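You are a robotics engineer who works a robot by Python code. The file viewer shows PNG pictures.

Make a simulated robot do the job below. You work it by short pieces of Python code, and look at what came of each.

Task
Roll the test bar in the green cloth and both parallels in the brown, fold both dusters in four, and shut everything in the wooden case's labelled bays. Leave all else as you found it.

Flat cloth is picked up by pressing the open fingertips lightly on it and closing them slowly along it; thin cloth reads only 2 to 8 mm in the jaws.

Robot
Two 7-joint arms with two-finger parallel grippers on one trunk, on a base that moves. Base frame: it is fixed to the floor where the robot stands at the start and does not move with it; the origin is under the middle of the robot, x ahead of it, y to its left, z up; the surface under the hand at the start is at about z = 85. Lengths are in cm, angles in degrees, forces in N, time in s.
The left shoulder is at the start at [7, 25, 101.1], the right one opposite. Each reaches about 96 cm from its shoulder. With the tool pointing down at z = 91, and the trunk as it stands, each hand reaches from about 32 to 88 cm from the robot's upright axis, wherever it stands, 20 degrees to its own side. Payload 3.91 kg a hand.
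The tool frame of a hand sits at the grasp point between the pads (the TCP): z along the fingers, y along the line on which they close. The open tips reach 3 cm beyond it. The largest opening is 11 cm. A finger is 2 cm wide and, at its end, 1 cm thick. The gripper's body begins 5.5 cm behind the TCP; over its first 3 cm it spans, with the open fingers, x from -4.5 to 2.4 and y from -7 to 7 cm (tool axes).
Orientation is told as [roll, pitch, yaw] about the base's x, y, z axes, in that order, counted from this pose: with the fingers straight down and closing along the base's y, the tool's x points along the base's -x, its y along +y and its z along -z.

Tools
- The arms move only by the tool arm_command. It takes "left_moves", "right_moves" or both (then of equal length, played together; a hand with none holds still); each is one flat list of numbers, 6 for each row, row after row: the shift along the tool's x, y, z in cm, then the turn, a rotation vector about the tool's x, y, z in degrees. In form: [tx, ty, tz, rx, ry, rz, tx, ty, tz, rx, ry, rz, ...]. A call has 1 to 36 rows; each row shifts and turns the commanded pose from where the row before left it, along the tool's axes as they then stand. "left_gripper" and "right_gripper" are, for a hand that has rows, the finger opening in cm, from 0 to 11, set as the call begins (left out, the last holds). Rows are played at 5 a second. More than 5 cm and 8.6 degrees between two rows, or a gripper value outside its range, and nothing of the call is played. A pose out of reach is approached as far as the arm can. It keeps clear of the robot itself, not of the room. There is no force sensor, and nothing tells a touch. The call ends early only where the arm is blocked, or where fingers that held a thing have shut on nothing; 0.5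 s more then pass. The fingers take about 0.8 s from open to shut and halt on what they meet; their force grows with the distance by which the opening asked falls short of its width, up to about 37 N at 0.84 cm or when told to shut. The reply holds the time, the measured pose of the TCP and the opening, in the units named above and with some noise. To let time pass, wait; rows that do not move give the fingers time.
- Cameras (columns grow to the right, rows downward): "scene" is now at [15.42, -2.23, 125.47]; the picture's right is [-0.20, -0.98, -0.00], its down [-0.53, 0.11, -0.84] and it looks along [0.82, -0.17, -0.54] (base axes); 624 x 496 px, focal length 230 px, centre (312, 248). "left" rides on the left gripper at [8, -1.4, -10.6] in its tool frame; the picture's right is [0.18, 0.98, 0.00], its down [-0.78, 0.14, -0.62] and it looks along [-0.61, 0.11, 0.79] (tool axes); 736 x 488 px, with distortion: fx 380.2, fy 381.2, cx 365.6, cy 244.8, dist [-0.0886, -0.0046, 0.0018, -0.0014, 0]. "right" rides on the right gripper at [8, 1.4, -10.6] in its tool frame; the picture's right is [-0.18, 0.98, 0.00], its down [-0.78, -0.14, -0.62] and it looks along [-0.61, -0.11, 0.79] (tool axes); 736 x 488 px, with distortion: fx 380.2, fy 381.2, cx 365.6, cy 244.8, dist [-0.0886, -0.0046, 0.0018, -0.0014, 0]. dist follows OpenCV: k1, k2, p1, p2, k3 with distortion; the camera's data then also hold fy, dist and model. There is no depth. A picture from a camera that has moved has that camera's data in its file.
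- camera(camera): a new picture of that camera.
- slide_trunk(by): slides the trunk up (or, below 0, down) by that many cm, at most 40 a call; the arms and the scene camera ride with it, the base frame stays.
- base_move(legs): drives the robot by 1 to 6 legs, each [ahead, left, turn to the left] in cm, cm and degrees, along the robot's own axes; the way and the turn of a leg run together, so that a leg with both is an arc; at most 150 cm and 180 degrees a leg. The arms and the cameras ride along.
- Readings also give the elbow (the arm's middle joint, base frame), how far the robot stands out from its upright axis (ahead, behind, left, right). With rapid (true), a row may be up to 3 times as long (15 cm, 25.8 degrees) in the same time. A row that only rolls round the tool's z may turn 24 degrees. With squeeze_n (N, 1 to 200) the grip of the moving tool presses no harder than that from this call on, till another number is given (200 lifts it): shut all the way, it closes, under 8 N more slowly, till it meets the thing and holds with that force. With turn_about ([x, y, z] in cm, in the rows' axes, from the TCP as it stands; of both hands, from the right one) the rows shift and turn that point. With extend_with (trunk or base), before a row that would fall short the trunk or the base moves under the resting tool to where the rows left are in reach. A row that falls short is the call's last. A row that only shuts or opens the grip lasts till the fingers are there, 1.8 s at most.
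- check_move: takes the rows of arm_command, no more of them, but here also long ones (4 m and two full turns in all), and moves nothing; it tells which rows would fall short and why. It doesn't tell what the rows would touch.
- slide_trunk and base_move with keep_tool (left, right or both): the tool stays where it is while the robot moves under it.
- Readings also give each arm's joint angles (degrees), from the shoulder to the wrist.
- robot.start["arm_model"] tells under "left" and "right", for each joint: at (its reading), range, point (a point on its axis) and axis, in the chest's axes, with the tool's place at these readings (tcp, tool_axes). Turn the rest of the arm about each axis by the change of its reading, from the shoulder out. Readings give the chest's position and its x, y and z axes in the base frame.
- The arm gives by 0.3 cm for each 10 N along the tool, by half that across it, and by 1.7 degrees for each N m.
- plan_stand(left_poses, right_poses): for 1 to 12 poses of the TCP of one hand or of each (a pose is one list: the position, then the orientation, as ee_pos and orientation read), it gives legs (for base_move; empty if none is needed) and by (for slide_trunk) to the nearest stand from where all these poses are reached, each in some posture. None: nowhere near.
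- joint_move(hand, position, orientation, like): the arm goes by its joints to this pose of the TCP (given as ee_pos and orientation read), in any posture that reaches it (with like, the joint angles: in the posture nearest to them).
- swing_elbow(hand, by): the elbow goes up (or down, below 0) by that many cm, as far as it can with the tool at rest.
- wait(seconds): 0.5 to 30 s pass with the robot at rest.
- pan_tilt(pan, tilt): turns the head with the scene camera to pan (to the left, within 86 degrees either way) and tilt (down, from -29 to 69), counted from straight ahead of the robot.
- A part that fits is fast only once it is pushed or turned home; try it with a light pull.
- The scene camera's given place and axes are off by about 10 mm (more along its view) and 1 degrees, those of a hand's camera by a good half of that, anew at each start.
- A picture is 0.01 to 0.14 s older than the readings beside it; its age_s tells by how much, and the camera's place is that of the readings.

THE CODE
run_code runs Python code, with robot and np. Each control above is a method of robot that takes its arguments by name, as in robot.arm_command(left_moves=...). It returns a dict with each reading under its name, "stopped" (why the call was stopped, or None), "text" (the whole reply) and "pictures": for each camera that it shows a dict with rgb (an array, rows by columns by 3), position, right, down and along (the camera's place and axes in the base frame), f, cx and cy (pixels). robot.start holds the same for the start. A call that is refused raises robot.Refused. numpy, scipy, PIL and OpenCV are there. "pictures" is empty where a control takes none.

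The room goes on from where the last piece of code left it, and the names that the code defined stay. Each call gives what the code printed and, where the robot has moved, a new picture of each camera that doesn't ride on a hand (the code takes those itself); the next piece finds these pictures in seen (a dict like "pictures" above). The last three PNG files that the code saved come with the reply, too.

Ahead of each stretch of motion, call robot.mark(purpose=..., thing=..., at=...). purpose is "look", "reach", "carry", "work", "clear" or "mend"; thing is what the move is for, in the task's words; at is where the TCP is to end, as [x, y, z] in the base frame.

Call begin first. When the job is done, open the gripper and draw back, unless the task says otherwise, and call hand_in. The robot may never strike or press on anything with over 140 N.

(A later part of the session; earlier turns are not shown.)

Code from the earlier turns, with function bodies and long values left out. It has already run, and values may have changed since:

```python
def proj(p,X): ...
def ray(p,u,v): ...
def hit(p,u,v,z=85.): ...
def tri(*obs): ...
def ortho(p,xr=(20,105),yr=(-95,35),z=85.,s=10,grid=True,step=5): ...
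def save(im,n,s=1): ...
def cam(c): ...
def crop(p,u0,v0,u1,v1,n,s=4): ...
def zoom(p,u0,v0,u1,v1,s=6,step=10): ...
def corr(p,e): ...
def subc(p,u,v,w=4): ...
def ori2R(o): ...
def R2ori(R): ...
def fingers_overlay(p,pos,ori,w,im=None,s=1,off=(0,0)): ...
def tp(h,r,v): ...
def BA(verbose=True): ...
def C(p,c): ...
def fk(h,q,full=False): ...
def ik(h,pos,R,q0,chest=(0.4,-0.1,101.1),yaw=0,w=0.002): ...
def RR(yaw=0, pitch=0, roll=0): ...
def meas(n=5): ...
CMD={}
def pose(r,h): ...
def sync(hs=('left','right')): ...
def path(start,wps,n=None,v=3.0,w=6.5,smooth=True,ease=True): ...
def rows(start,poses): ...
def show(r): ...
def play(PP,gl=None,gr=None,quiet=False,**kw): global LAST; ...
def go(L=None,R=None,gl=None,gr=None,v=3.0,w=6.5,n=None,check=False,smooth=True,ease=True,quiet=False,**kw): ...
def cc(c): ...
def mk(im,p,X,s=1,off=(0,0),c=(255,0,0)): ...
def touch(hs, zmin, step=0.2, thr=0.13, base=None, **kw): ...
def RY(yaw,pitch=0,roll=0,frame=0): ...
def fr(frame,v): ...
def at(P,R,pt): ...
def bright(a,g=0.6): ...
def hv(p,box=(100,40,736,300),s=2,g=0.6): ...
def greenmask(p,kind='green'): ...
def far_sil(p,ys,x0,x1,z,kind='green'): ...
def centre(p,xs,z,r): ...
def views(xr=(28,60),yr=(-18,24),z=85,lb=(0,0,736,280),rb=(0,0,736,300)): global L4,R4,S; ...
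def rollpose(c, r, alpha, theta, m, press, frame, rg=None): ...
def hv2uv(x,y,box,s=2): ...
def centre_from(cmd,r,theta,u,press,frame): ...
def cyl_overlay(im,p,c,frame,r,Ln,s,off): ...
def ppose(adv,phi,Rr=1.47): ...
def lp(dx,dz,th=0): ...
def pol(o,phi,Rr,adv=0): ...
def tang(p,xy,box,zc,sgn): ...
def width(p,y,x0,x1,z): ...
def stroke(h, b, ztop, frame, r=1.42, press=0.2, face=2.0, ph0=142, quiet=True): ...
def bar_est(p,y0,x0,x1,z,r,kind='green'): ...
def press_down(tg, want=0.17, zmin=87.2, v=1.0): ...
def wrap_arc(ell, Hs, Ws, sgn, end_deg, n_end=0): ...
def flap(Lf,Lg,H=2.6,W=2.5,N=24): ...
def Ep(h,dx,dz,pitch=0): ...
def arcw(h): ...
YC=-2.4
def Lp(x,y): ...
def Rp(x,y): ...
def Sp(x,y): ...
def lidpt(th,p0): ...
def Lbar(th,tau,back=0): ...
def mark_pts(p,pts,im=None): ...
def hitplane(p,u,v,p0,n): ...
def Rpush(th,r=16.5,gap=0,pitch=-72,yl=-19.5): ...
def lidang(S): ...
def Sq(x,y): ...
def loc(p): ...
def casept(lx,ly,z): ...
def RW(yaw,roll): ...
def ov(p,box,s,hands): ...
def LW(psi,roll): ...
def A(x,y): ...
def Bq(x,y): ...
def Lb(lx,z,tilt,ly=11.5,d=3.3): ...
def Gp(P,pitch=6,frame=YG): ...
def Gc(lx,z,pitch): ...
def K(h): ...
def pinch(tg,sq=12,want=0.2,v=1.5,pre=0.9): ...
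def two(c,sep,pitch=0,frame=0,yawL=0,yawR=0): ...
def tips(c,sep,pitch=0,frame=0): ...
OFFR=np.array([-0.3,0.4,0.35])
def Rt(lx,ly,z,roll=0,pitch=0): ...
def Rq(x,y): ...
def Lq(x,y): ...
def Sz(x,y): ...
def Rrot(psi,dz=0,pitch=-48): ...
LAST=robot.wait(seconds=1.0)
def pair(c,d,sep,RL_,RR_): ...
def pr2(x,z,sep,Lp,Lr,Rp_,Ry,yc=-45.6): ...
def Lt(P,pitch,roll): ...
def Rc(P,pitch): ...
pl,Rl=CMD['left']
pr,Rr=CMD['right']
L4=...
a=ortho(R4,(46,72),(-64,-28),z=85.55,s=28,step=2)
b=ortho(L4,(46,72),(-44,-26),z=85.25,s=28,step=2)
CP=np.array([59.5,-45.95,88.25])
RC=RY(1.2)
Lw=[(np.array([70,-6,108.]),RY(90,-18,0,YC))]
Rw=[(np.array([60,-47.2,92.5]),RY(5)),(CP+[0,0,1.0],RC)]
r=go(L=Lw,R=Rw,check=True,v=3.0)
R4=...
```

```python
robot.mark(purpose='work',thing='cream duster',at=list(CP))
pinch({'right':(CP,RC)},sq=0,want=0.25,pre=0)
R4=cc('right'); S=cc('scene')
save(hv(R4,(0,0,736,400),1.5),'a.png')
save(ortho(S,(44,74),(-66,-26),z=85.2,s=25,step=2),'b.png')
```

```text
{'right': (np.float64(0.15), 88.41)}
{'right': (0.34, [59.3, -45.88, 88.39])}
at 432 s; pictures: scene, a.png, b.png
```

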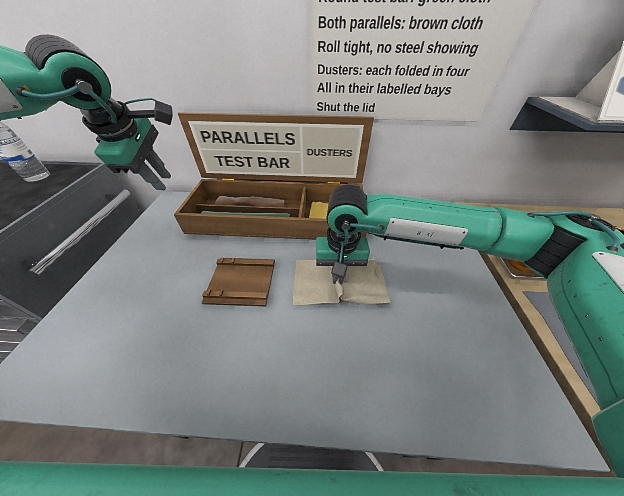

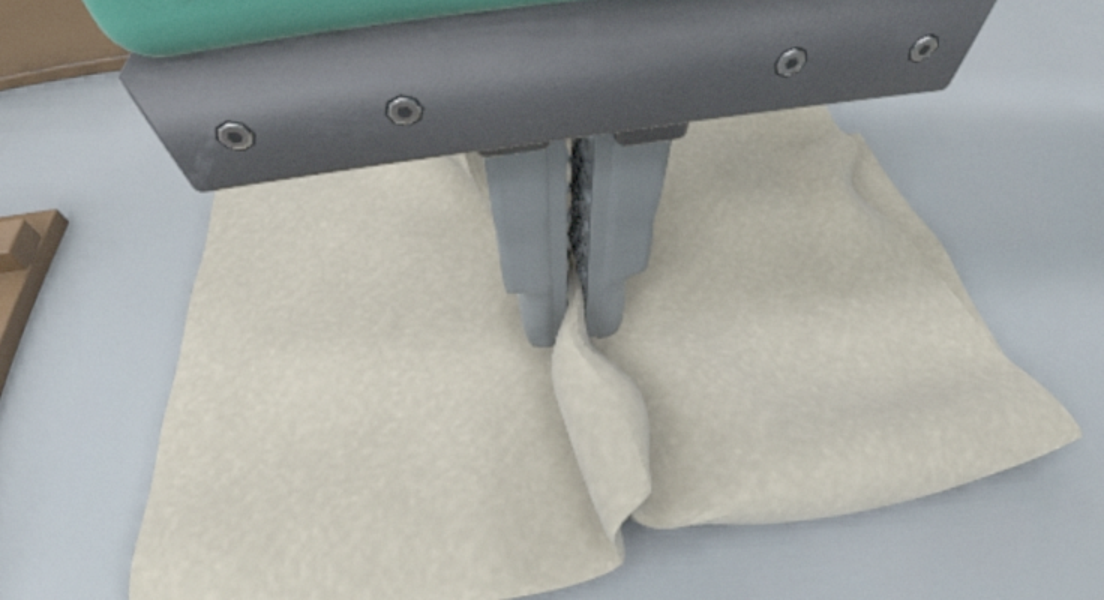

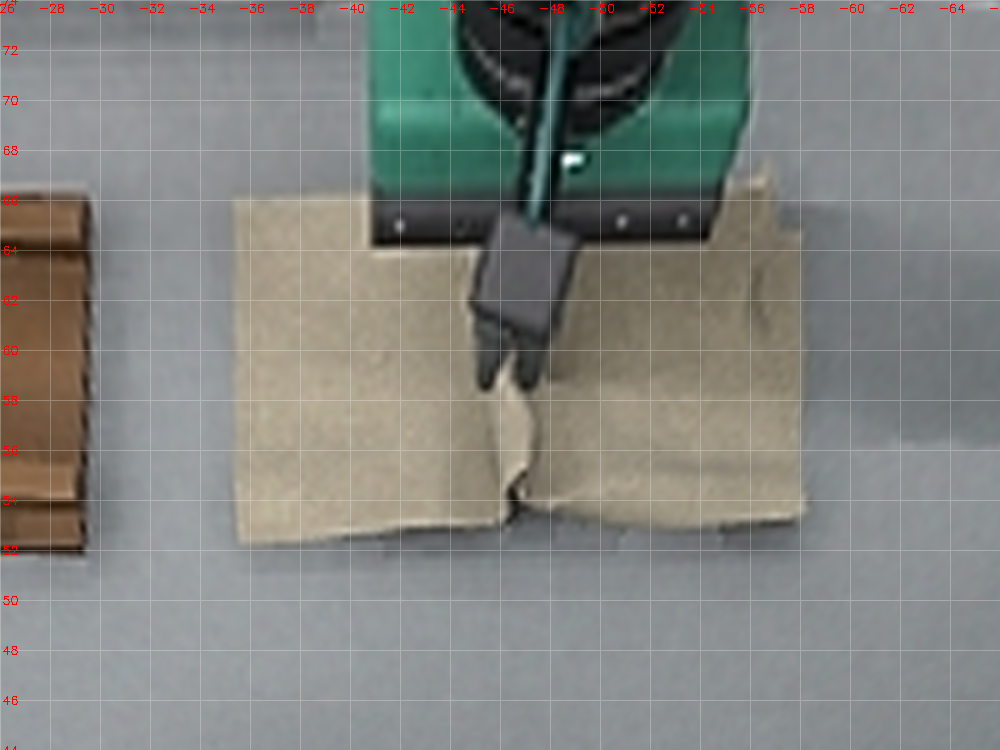

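```python
robot.mark(purpose='carry',thing='cream duster',at=[61,-45,105])
go(R=[],n=1,gr=0,squeeze_n=12,quiet=True)
print(LAST['right_width'])
go(R=[(CP+[0,0,6.5],RC)],v=1.5,quiet=True)
print(LAST['right_width'],LAST['right_ee_pos'])
R4=cc('right'); S=cc('scene')
save(hv(R4,(0,0,736,400),1.5),'a.png')
ims=[cc('scene')['rgb'].astype(float) for i in range(4)]
save(np.mean(ims,0).astype(np.uint8)[225:320,275:415],'b.png',8)
```

```text
0.34
0.34 [59.39, -45.85, 94.77]
at 434 s; pictures: scene, a.png, b.png
```

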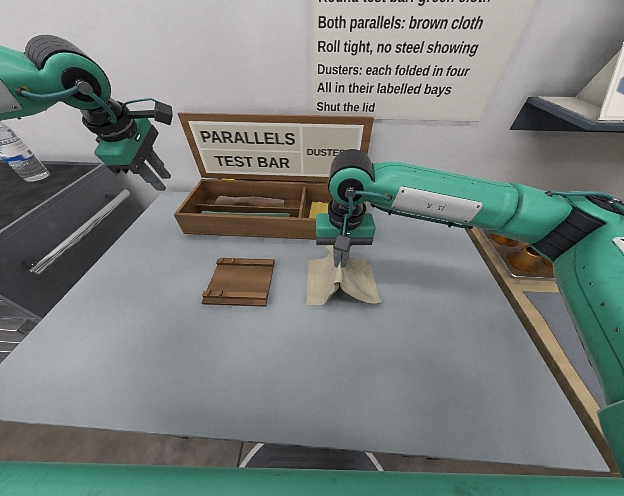

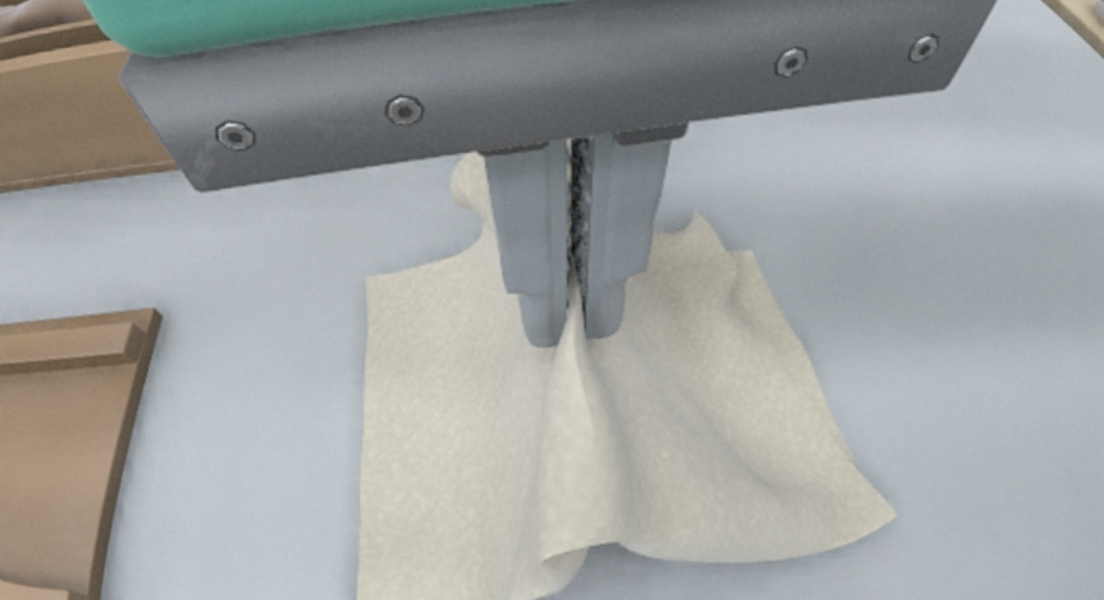

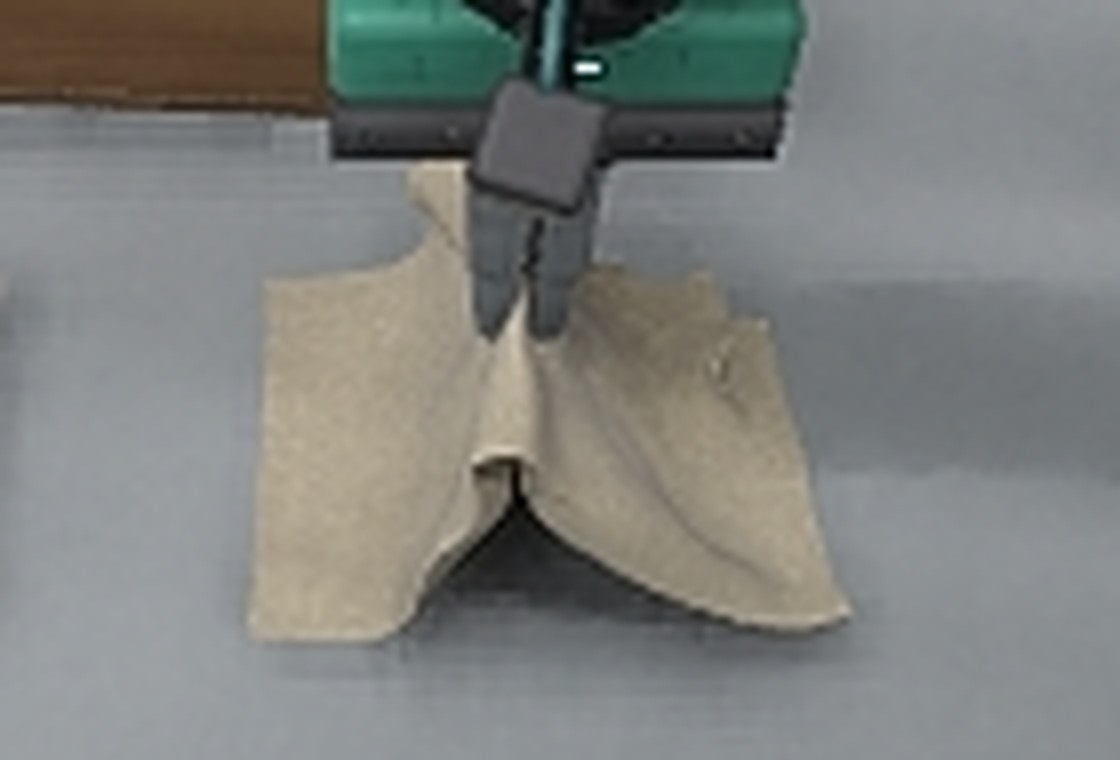

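```python
Rw=[(CP+[0.2,0,14],RC),(CP+[2.5,2,17.8],RY(0,-1))]
r=go(R=Rw,check=True,v=2.0)
if 'every row' in r['text']:
    go(R=Rw,v=2.0,quiet=True)
    print(LAST['right_width'],LAST['right_ee_pos'])
    R4=cc('right'); S=cc('scene'); L4=cc('left')
    save(hv(R4,(0,0,736,400),1.5),'a.png')
    ims=[cc('scene')['rgb'].astype(float) for i in range(4)]
    save(np.mean(ims,0).astype(np.uint8)[175:305,270:410],'b.png',8)
```

```text
8 rows; every row is in reach
0.34 [61.94, -43.9, 106.1]
at 438 s; pictures: scene, a.png, b.png
```

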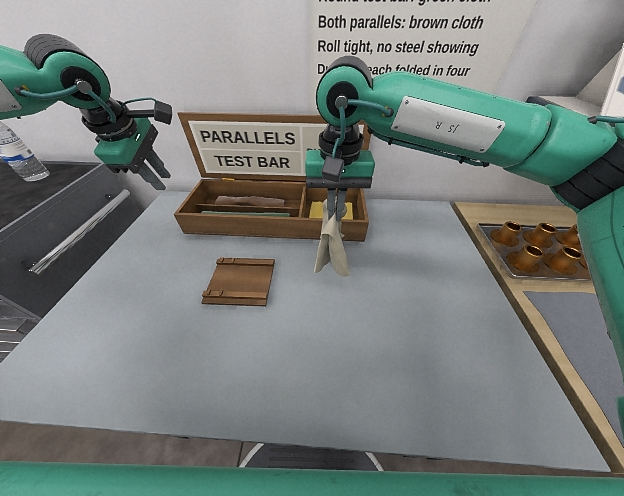

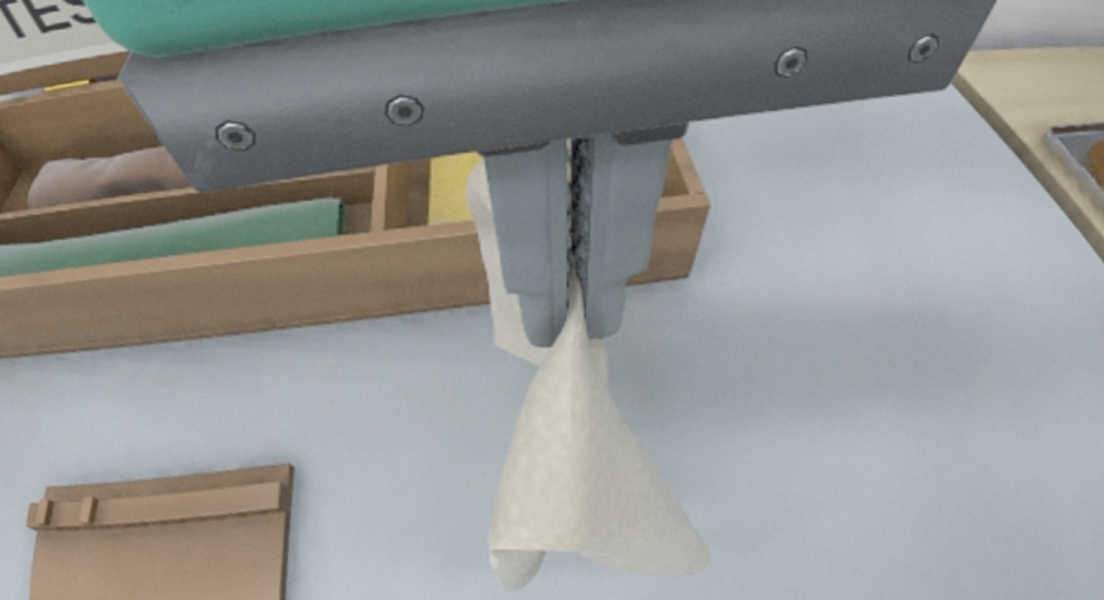

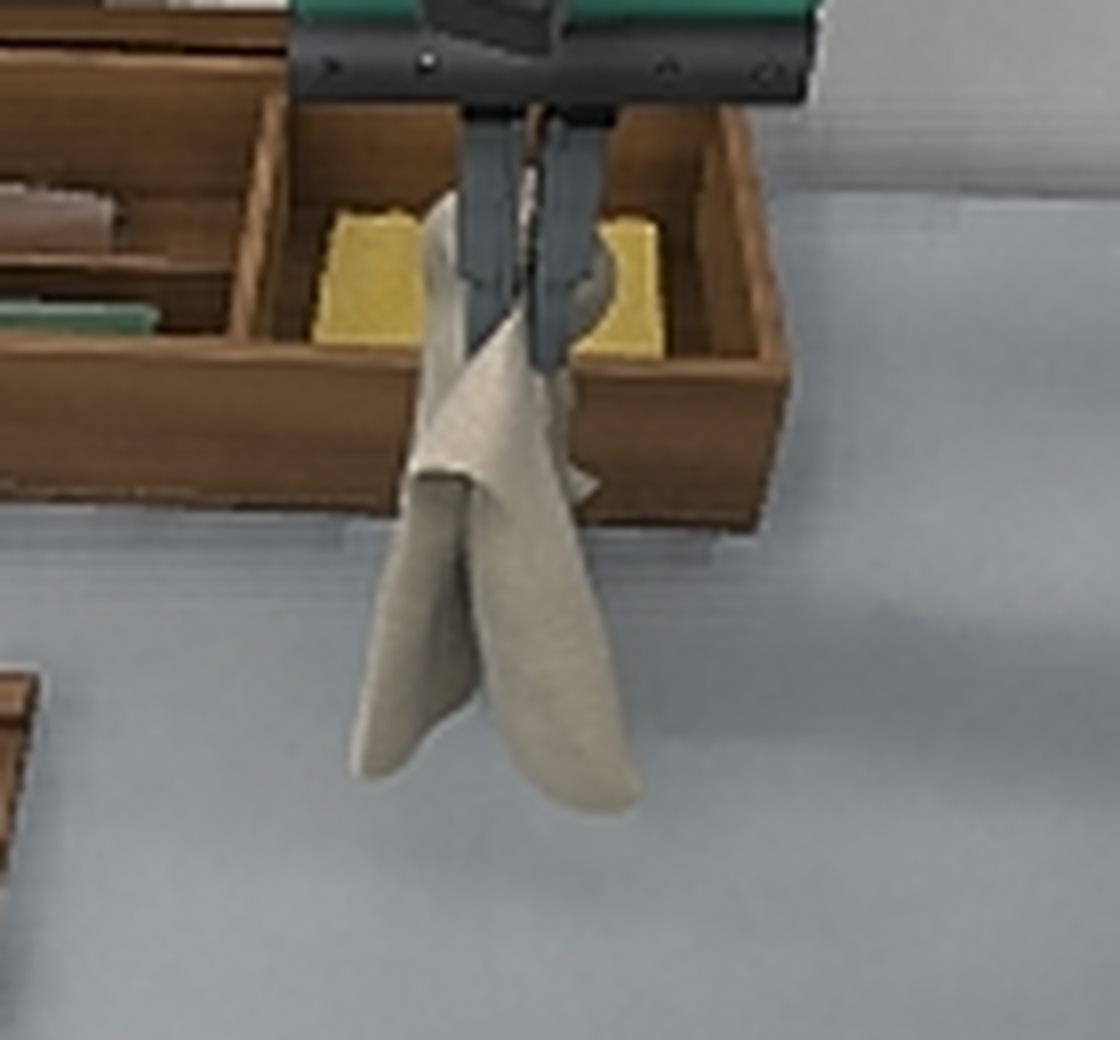

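```python
print('yellow far corners',[np.round(loc(hit(S,270+u/8,175+v/8,86.5)),1) for u,v in((337,212),(657,222),(313,345),(665,357))])
LXc=9.75
robot.mark(purpose='carry',thing='cream duster',at=list(Rt(LXc,-21,88.1,12)[0]))
Rw=[Rt(-4,-8,104.8,0,-3),Rt(5.5,-3.6,105,0,-4),Rt(LXc,-2.7,104.2,1,-4)]
r=go(R=Rw,check=True,v=2.4)
if 'every row' in r['text']:
    go(R=Rw,v=2.4,quiet=True)
    print(LAST['right_width'],LAST['right_ee_pos'])
    R4=cc('right'); S=cc('scene'); L4=cc('left')
    save(hv(R4,(0,0,736,400),1.5),'a.png')
    ims=[cc('scene')['rgb'].astype(float) for i in range(4)]
    save(np.mean(ims,0).astype(np.uint8)[125:245,230:380],'b.png',8)
```

```text
yellow far corners [array([ 17. , -10.7,  86.5]), array([ 17.1, -24.4,  86.5]), array([  7.8, -10.3,  86.5]), array([  7.9, -24.2,  86.5])]
14 rows; every row is in reach
0.34 [84.08, -30.76, 107.46]
at 443 s; pictures: scene, a.png, b.png
```

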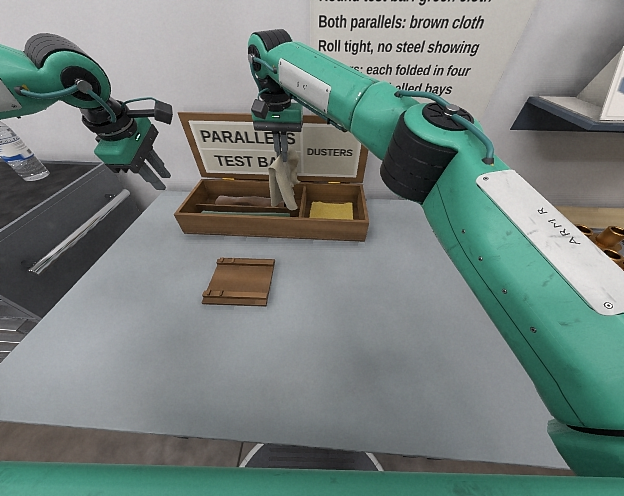

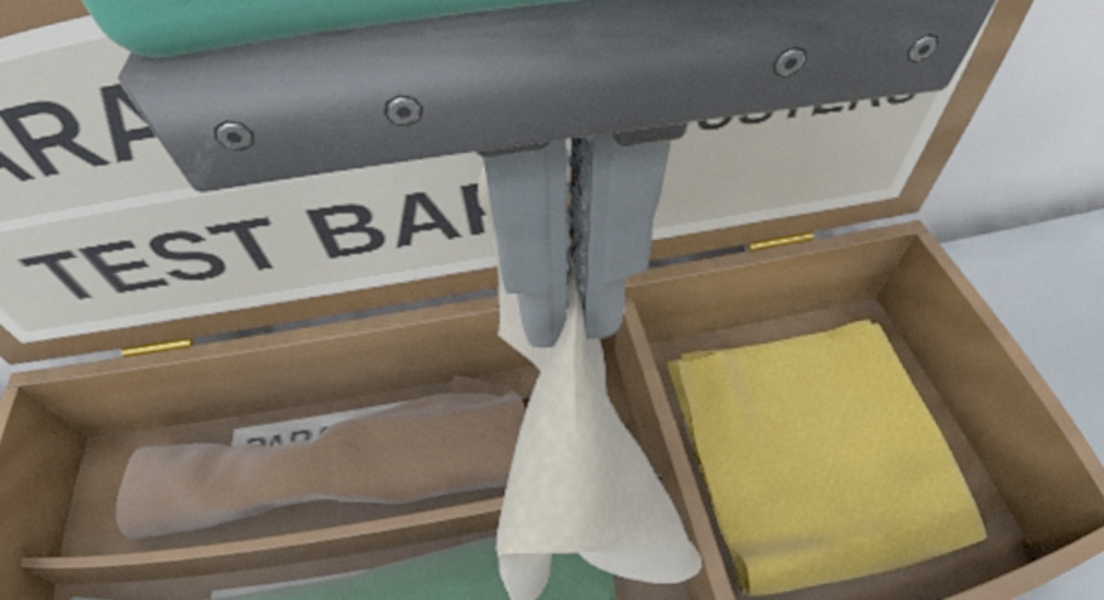

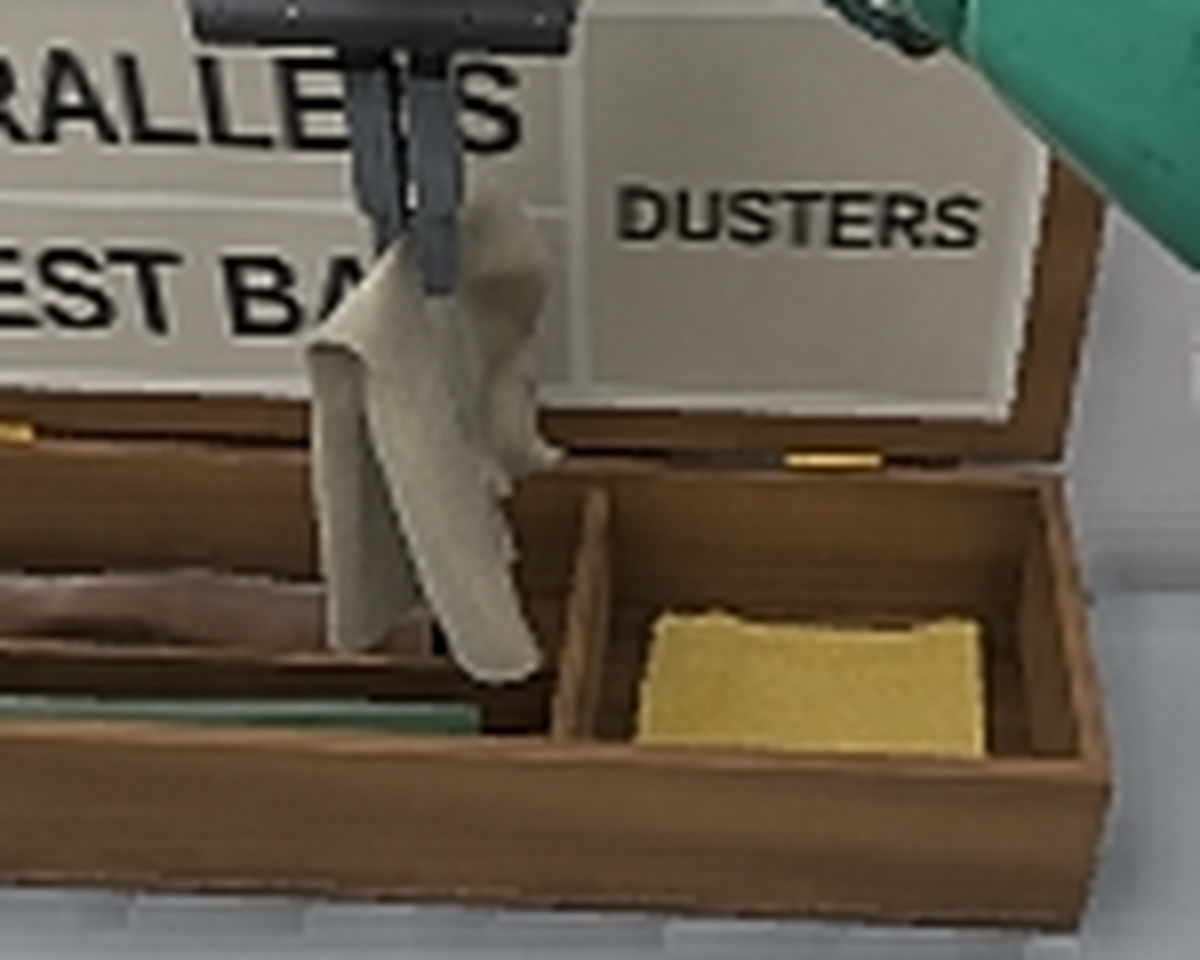

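```python
def sc(u,v): return (230+u/8,125+v/8)
def rh(u,v): return (736-u/1.5,400-v/1.5)
def tri2(a,b):
    (p1,u1),(p2,u2)=a,b
    d1=ray(p1,*u1); d2=ray(p2,*u2)
    o1=np.array(p1['position']); o2=np.array(p2['position'])
    d1=np.array(d1).reshape(-1)[-3:]; d2=np.array(d2).reshape(-1)[-3:]
    t=np.linalg.lstsq(np.stack([d1,-d2],1),o2-o1,rcond=None)[0]
    a_=o1+t[0]*d1; b_=o2+t[1]*d2
    return (a_+b_)/2,np.linalg.norm(a_-b_)
for nm,s_,r_ in (('right flap near',(537,665),(697,568)),('left flap near',(345,648),(525,597)),('ridge near',(310,347),(500,553))):
    P,e=tri2((S,sc(*s_)),(R4,rh(*r_))); print(nm,np.round(loc(P),1),round(e,2))
for lx in (15,16,17,18): print(lx,np.round(loc(hitplane(S,*sc(562,457),casept(lx,0,90),fr(YC,[1,0,0]))),1))
save(ortho(R4,(72,98),(-58,-30),z=86.7,s=28,step=2),'a.png')
```

```text
right flap near [ 4.3 -6.5 92.5] 0.98
left flap near [ 4.6  0.4 92.9] 0.77
ridge near [  3.6  -0.  105. ] 0.93
15 [15.  -7.  94.9]
16 [16.  -6.9 94.3]
17 [17.  -6.7 93.8]
18 [18.  -6.6 93.2]
at 443 s; pictures: a.png
```

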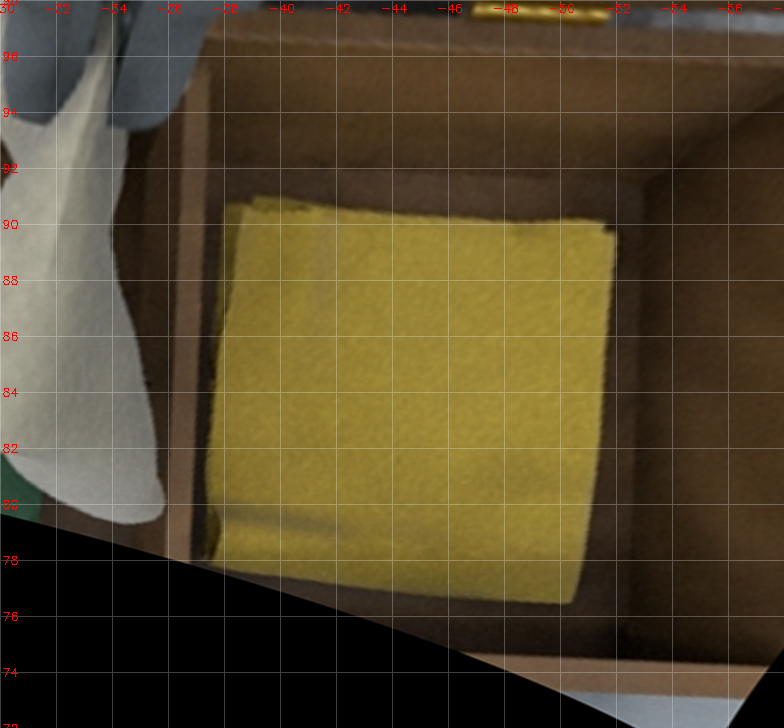

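```python
LXc=10.0
Rw=[Rt(9.8,-2.4,102.5,1.5,-4),Rt(9.9,-2.9,100.6,3,-3),Rt(LXc,-5.5,99.6,5,-3),Rt(LXc,-10.3,97.6,8,-2),Rt(LXc,-15.3,93.5,12),Rt(LXc,-18.5,90.3,13),Rt(LXc,-21,88.2,12)]
r=go(R=Rw,check=True,v=1.4)
if 'every row' in r['text']:
    go(R=Rw,v=1.4,quiet=True)
    print(LAST['right_width'],LAST['right_ee_pos'],CMD['right'][0])
    R4=cc('right'); S=cc('scene')
    save(hv(R4,(0,0,736,400),1.5),'a.png')
    ims=[cc('scene')['rgb'].astype(float) for i in range(4)]
    save(np.mean(ims,0).astype(np.uint8)[145:245,260:390],'b.png',8)
```

```text
23 rows; every row is in reach
0.34 [83.69, -49.59, 91.37] [ 83.83572026 -49.62352392  91.4844428 ]
at 449 s; pictures: scene, a.png, b.png
```

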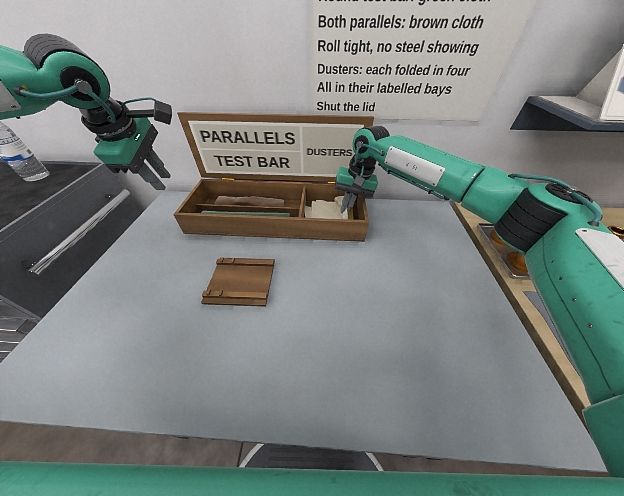

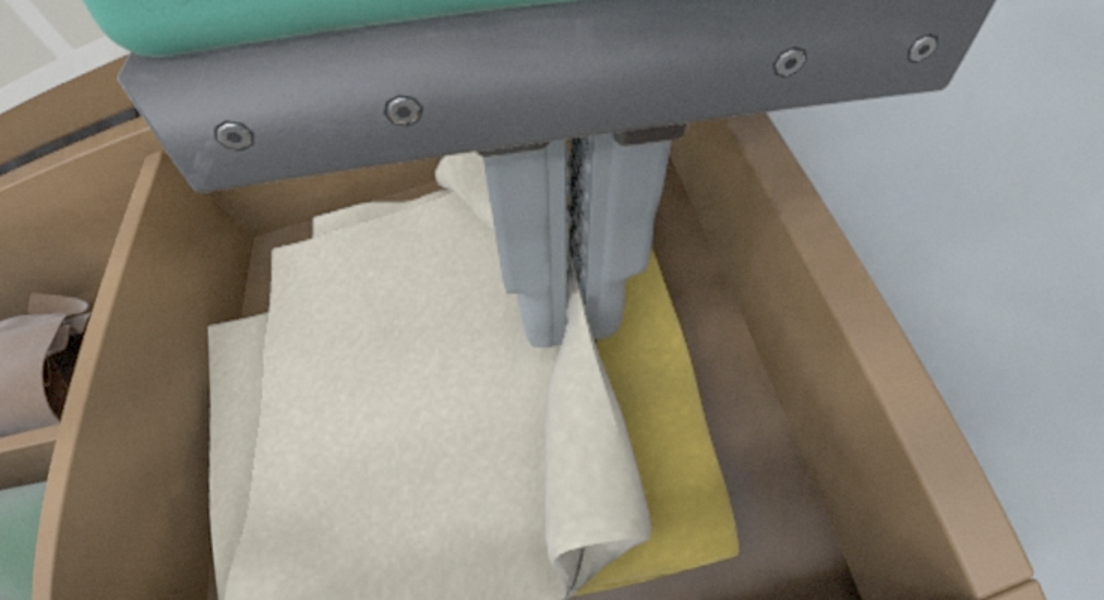

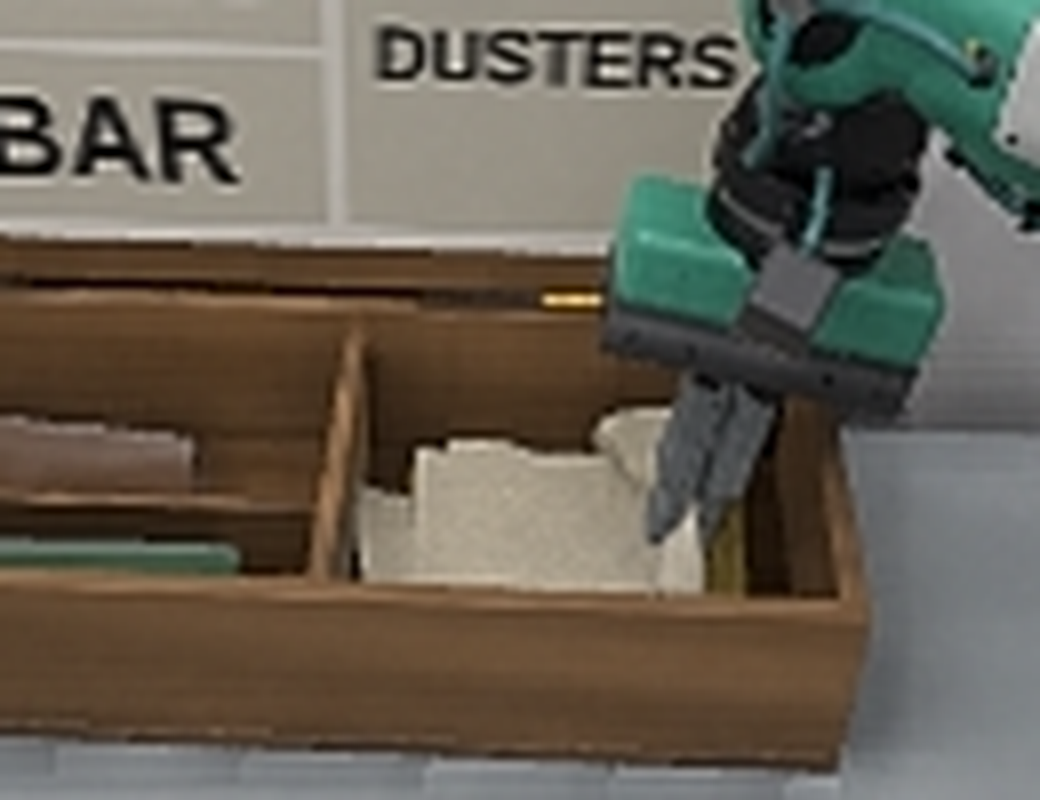

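```python
def sc(u,v): return (260+u/8,145+v/8)
for nm,s_,r_ in (('top',(416,449),(273,250)),('far',(449,440),(313,217)),('left',(361,489),(208,325))):
    P,e=tri((S,*sc(*s_)),(R4,*rh(*r_))); print(nm,np.round(loc(P),1),e, 'at z87.3',np.round(loc(hit(R4,*rh(*r_),87.5)-OFFR),1))
save(ortho(R4,(72,98),(-58,-30),z=87.6,s=28,step=2),'a.png')
save(hv(R4,(300,0,736,300),2.5,0.9),'b.png')
```

```text
top [ 15.2 -10.7  88.1] [0.21 0.21] at z87.3 [ 16.4 -10.4  87.2]
far [ 16.5 -12.   87.7] [0.23 0.23] at z87.3 [ 17.4 -12.   87.2]
left [12.7 -8.5 88. ] [0.39 0.39] at z87.3 [13.8 -8.  87.2]
at 449 s; pictures: a.png, b.png
```

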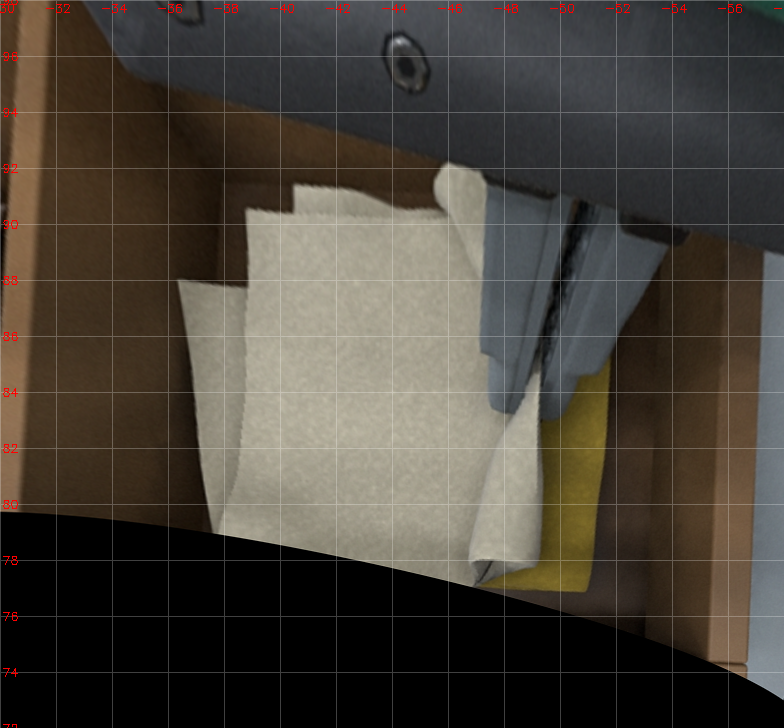

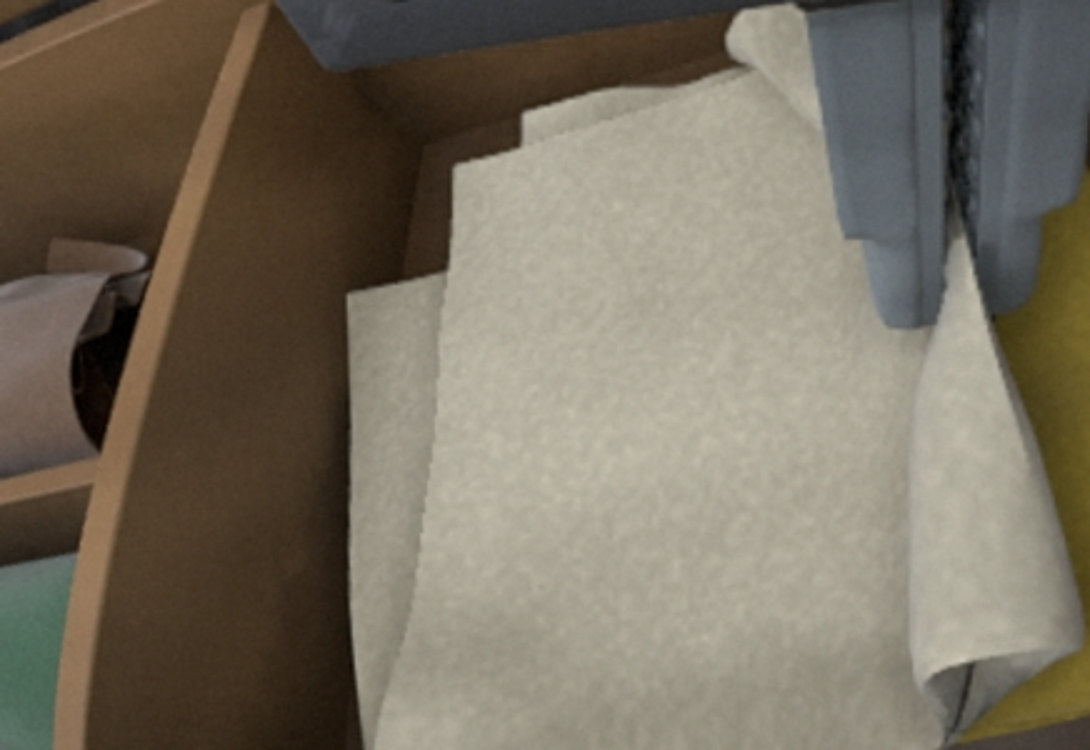

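```python
Rprev=R4
Rw=[Rt(10.3,-22.3,88.25,9)]
go(R=Rw,v=0.6,quiet=True)
print(LAST['right_width'],LAST['right_ee_pos'],CMD['right'][0])
R4=cc('right'); S=cc('scene')
def avg(c,n=5):
    ps=[cc(c) for i in range(n)]; p=dict(ps[-1]); p['rgb']=np.mean([q['rgb'].astype(float) for q in ps],0).astype(np.uint8); return p
R4=avg('right'); S=avg('scene')
save(ortho(R4,(72,98),(-58,-30),z=87.6,s=28,step=2),'a.png')
save(hv(R4,(250,0,736,320),2.5,0.9),'b.png')
save(S['rgb'][175:235,285:375],'c.png',12)
```

```text
0.34 [83.94, -50.72, 91.53] [ 84.08748569 -50.78065008  91.56306502]
at 450 s; pictures: scene, a.png, b.png, c.png
```

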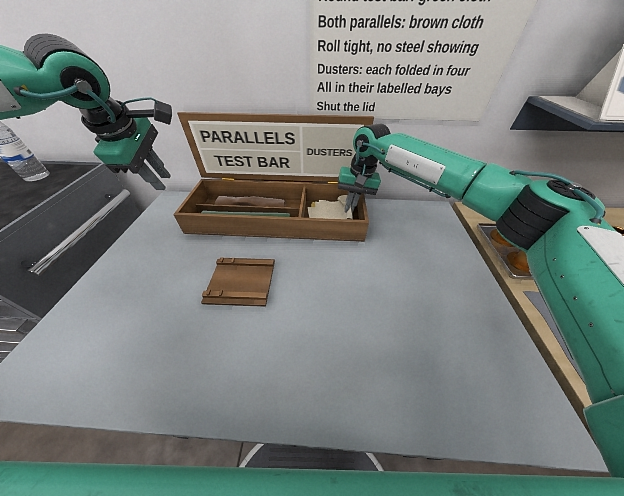

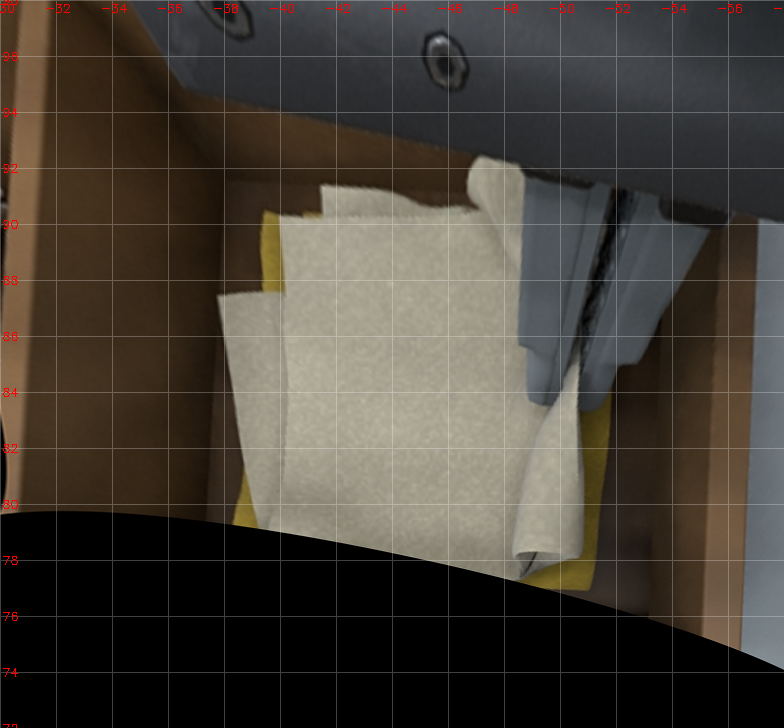

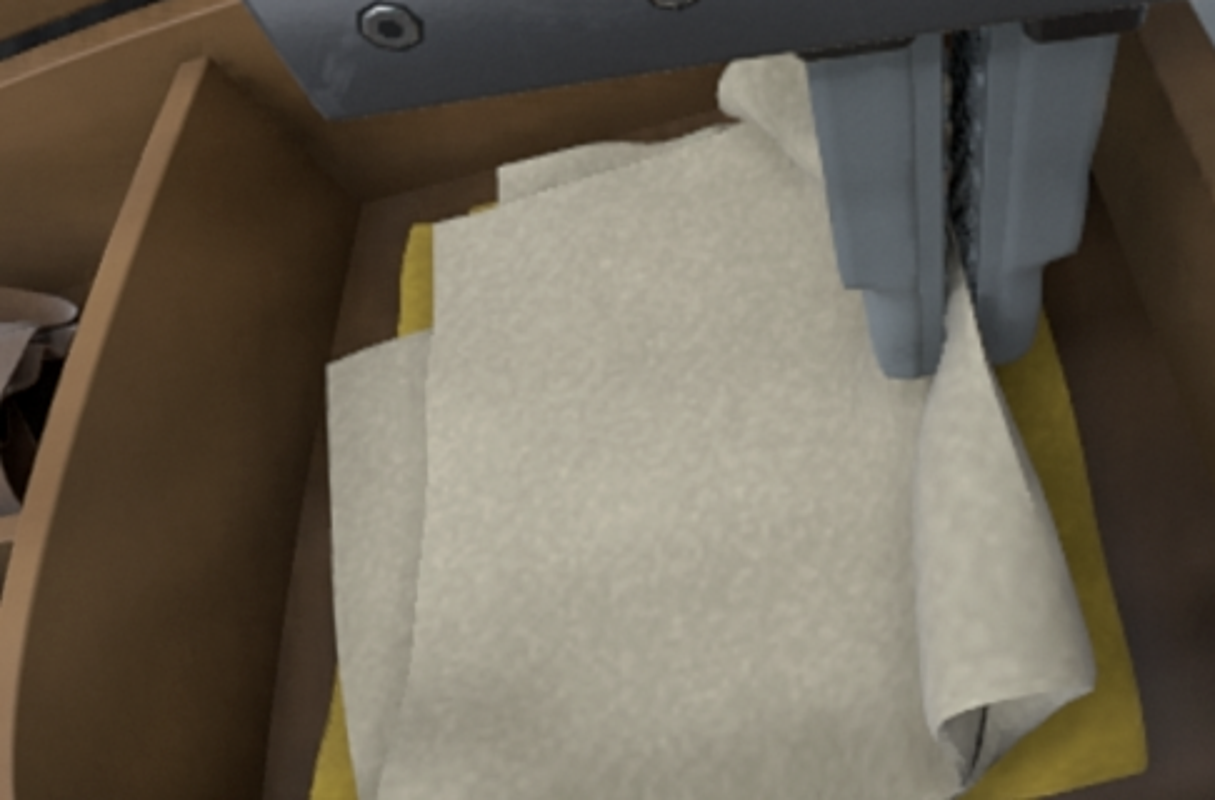

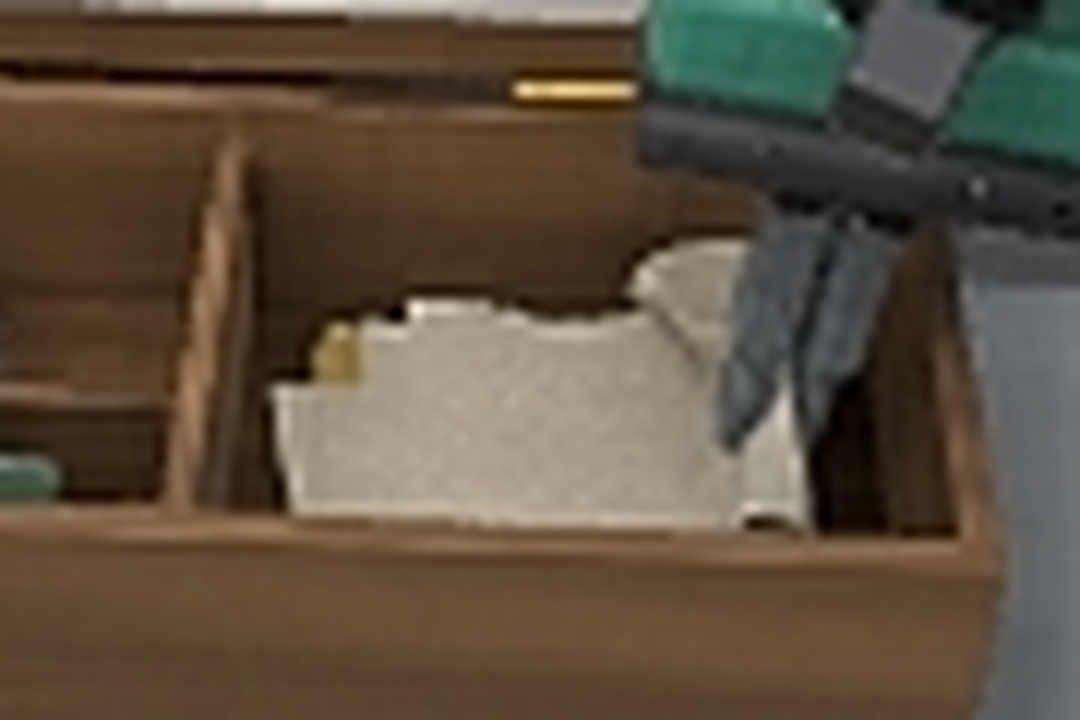

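```python
im=ortho(R4,(72,98),(-60,-32),z=92+0.35,s=28,step=1); save(im,'a.png')
for z in (86.6,87.0,87.4,87.8):
    print(z,[np.round(hit(R4,736-u/2.5,320-v/2.5,z),1)[:2] for u,v in((327,367),(434,226),(498,167),(411,225),(427,450),(339,665))])
print(np.round(casept(10,-26.3,92)+OFFR,2),np.round(casept(12,-8,91.7)+OFFR,2),R4['position'])
def Ltip(P,roll=0,pitch=-6,yaw=0): return at(np.array(P,float)-[0.23,-0.1,0.1],RY(yaw,pitch,roll,YC),[0,0,3])
Lw=[(np.array([80,-26,104.]),RY(35,-10,-3,YC)),Ltip([86.3,-38.6,94],-3),Ltip([86.3,-38.9,86.8],-3),Ltip([88.5,-41.1,86.8],-12)]
Rw=[Rt(10.3,-22.3,88.25,19)]*4
r=go(L=Lw,R=Rw,check=True,v=3)
```

```text
86.6 [array([ 88.2, -36.9]), array([ 91.3, -39.2]), array([ 92.5, -40.8]), array([ 91.5, -38.6]), array([ 85.5, -39.5]), array([ 81.7, -37.9])]
87.0 [array([ 87.9, -37.2]), array([ 90.9, -39.5]), array([ 92.1, -41. ]), array([ 91.1, -38.9]), array([ 85.3, -39.8]), array([ 81.6, -38.2])]
87.4 [array([ 87.6, -37.6]), array([ 90.5, -39.8]), array([ 91.7, -41.3]), array([ 90.7, -39.2]), array([ 85. , -40.1]), array([ 81.4, -38.5])]
87.8 [array([ 87.3, -37.9]), array([ 90.1, -40.1]), array([ 91.2, -41.5]), array([ 90.3, -39.5]), array([ 84.8, -40.3]), array([ 81.3, -38.9])]
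[ 83.64 -54.3   92.35] [ 86.4  -36.1   92.05] [ 76.19922908 -50.32979567 102.37048795]
22 rows; every row is in reach
at 450 s; pictures: scene, a.png
```

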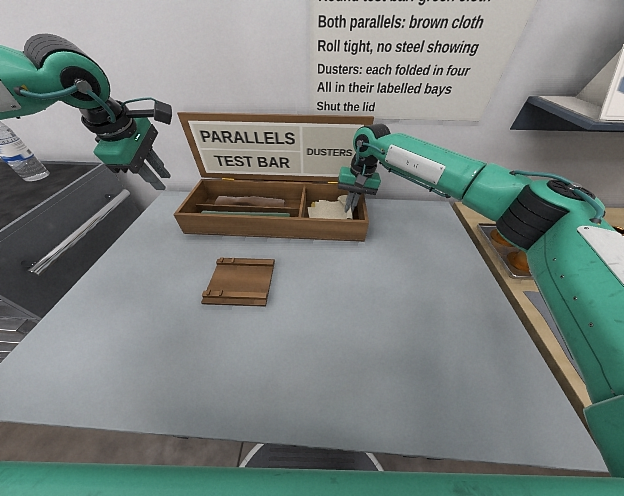

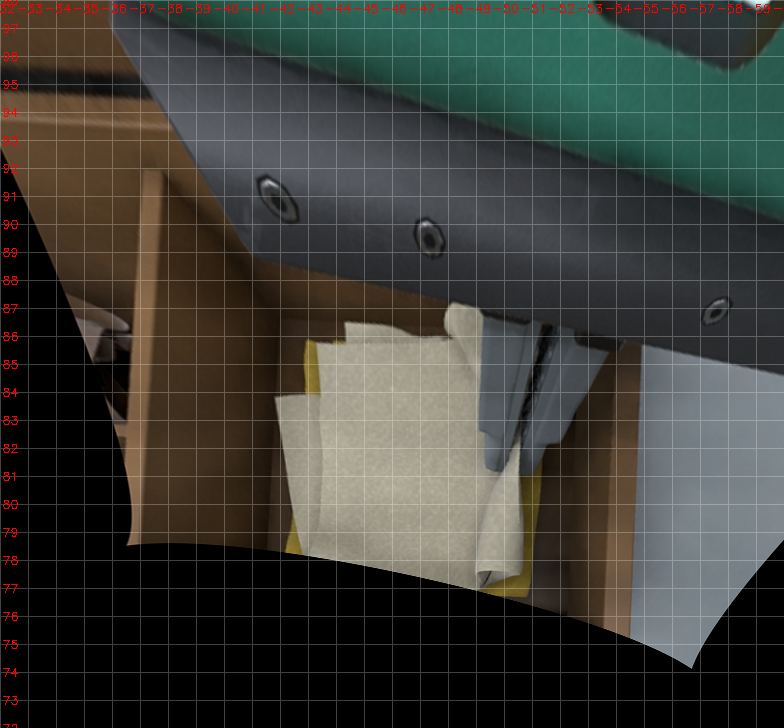

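```python
robot.mark(purpose='mend',thing='cream duster',at=[86.2,-38.8,89.7])
Lw=[(np.array([79,-25,104.]),RY(35,-10,-3,YC)),Ltip([86.3,-38.4,93.6],-3)]
Rw=[Rt(10.3,-22.3,88.25,13),Rt(10.3,-22.3,88.25,18)]
r=go(L=Lw,R=Rw,check=True,v=3)
if 'every row' in r['text']:
    go(L=Lw,R=Rw,gl=0,v=3,quiet=True)
    print(LAST['left_ee_pos'],CMD['left'][0],LAST['right_ee_pos'],CMD['right'][0],LAST['right_width'],LAST['left_width'],LAST['left_joint angles'])
    L4=avg('left'); R4=avg('right'); S=avg('scene')
    save(np.vstack([hv(L4,(0,0,736,330),1.6,0.8),hv(R4,(0,0,736,330),1.6,0.8)]),'a.png')
    save(ortho(L4,(74,96),(-56,-30),z=87.0,s=34,step=1),'b.png')
```

```text
17 rows; every row is in reach
[86.02, -38.14, 96.58] [ 85.76322847 -38.13085761  96.47947681] [83.93, -51.14, 91.44] [ 84.06831721 -51.23799615  91.45316955] 0.34 0.0 [103.2, 6.7, -110.2, 54.8, -70.2, 76.3, -137.4]
at 455 s; pictures: scene, a.png, b.png
```

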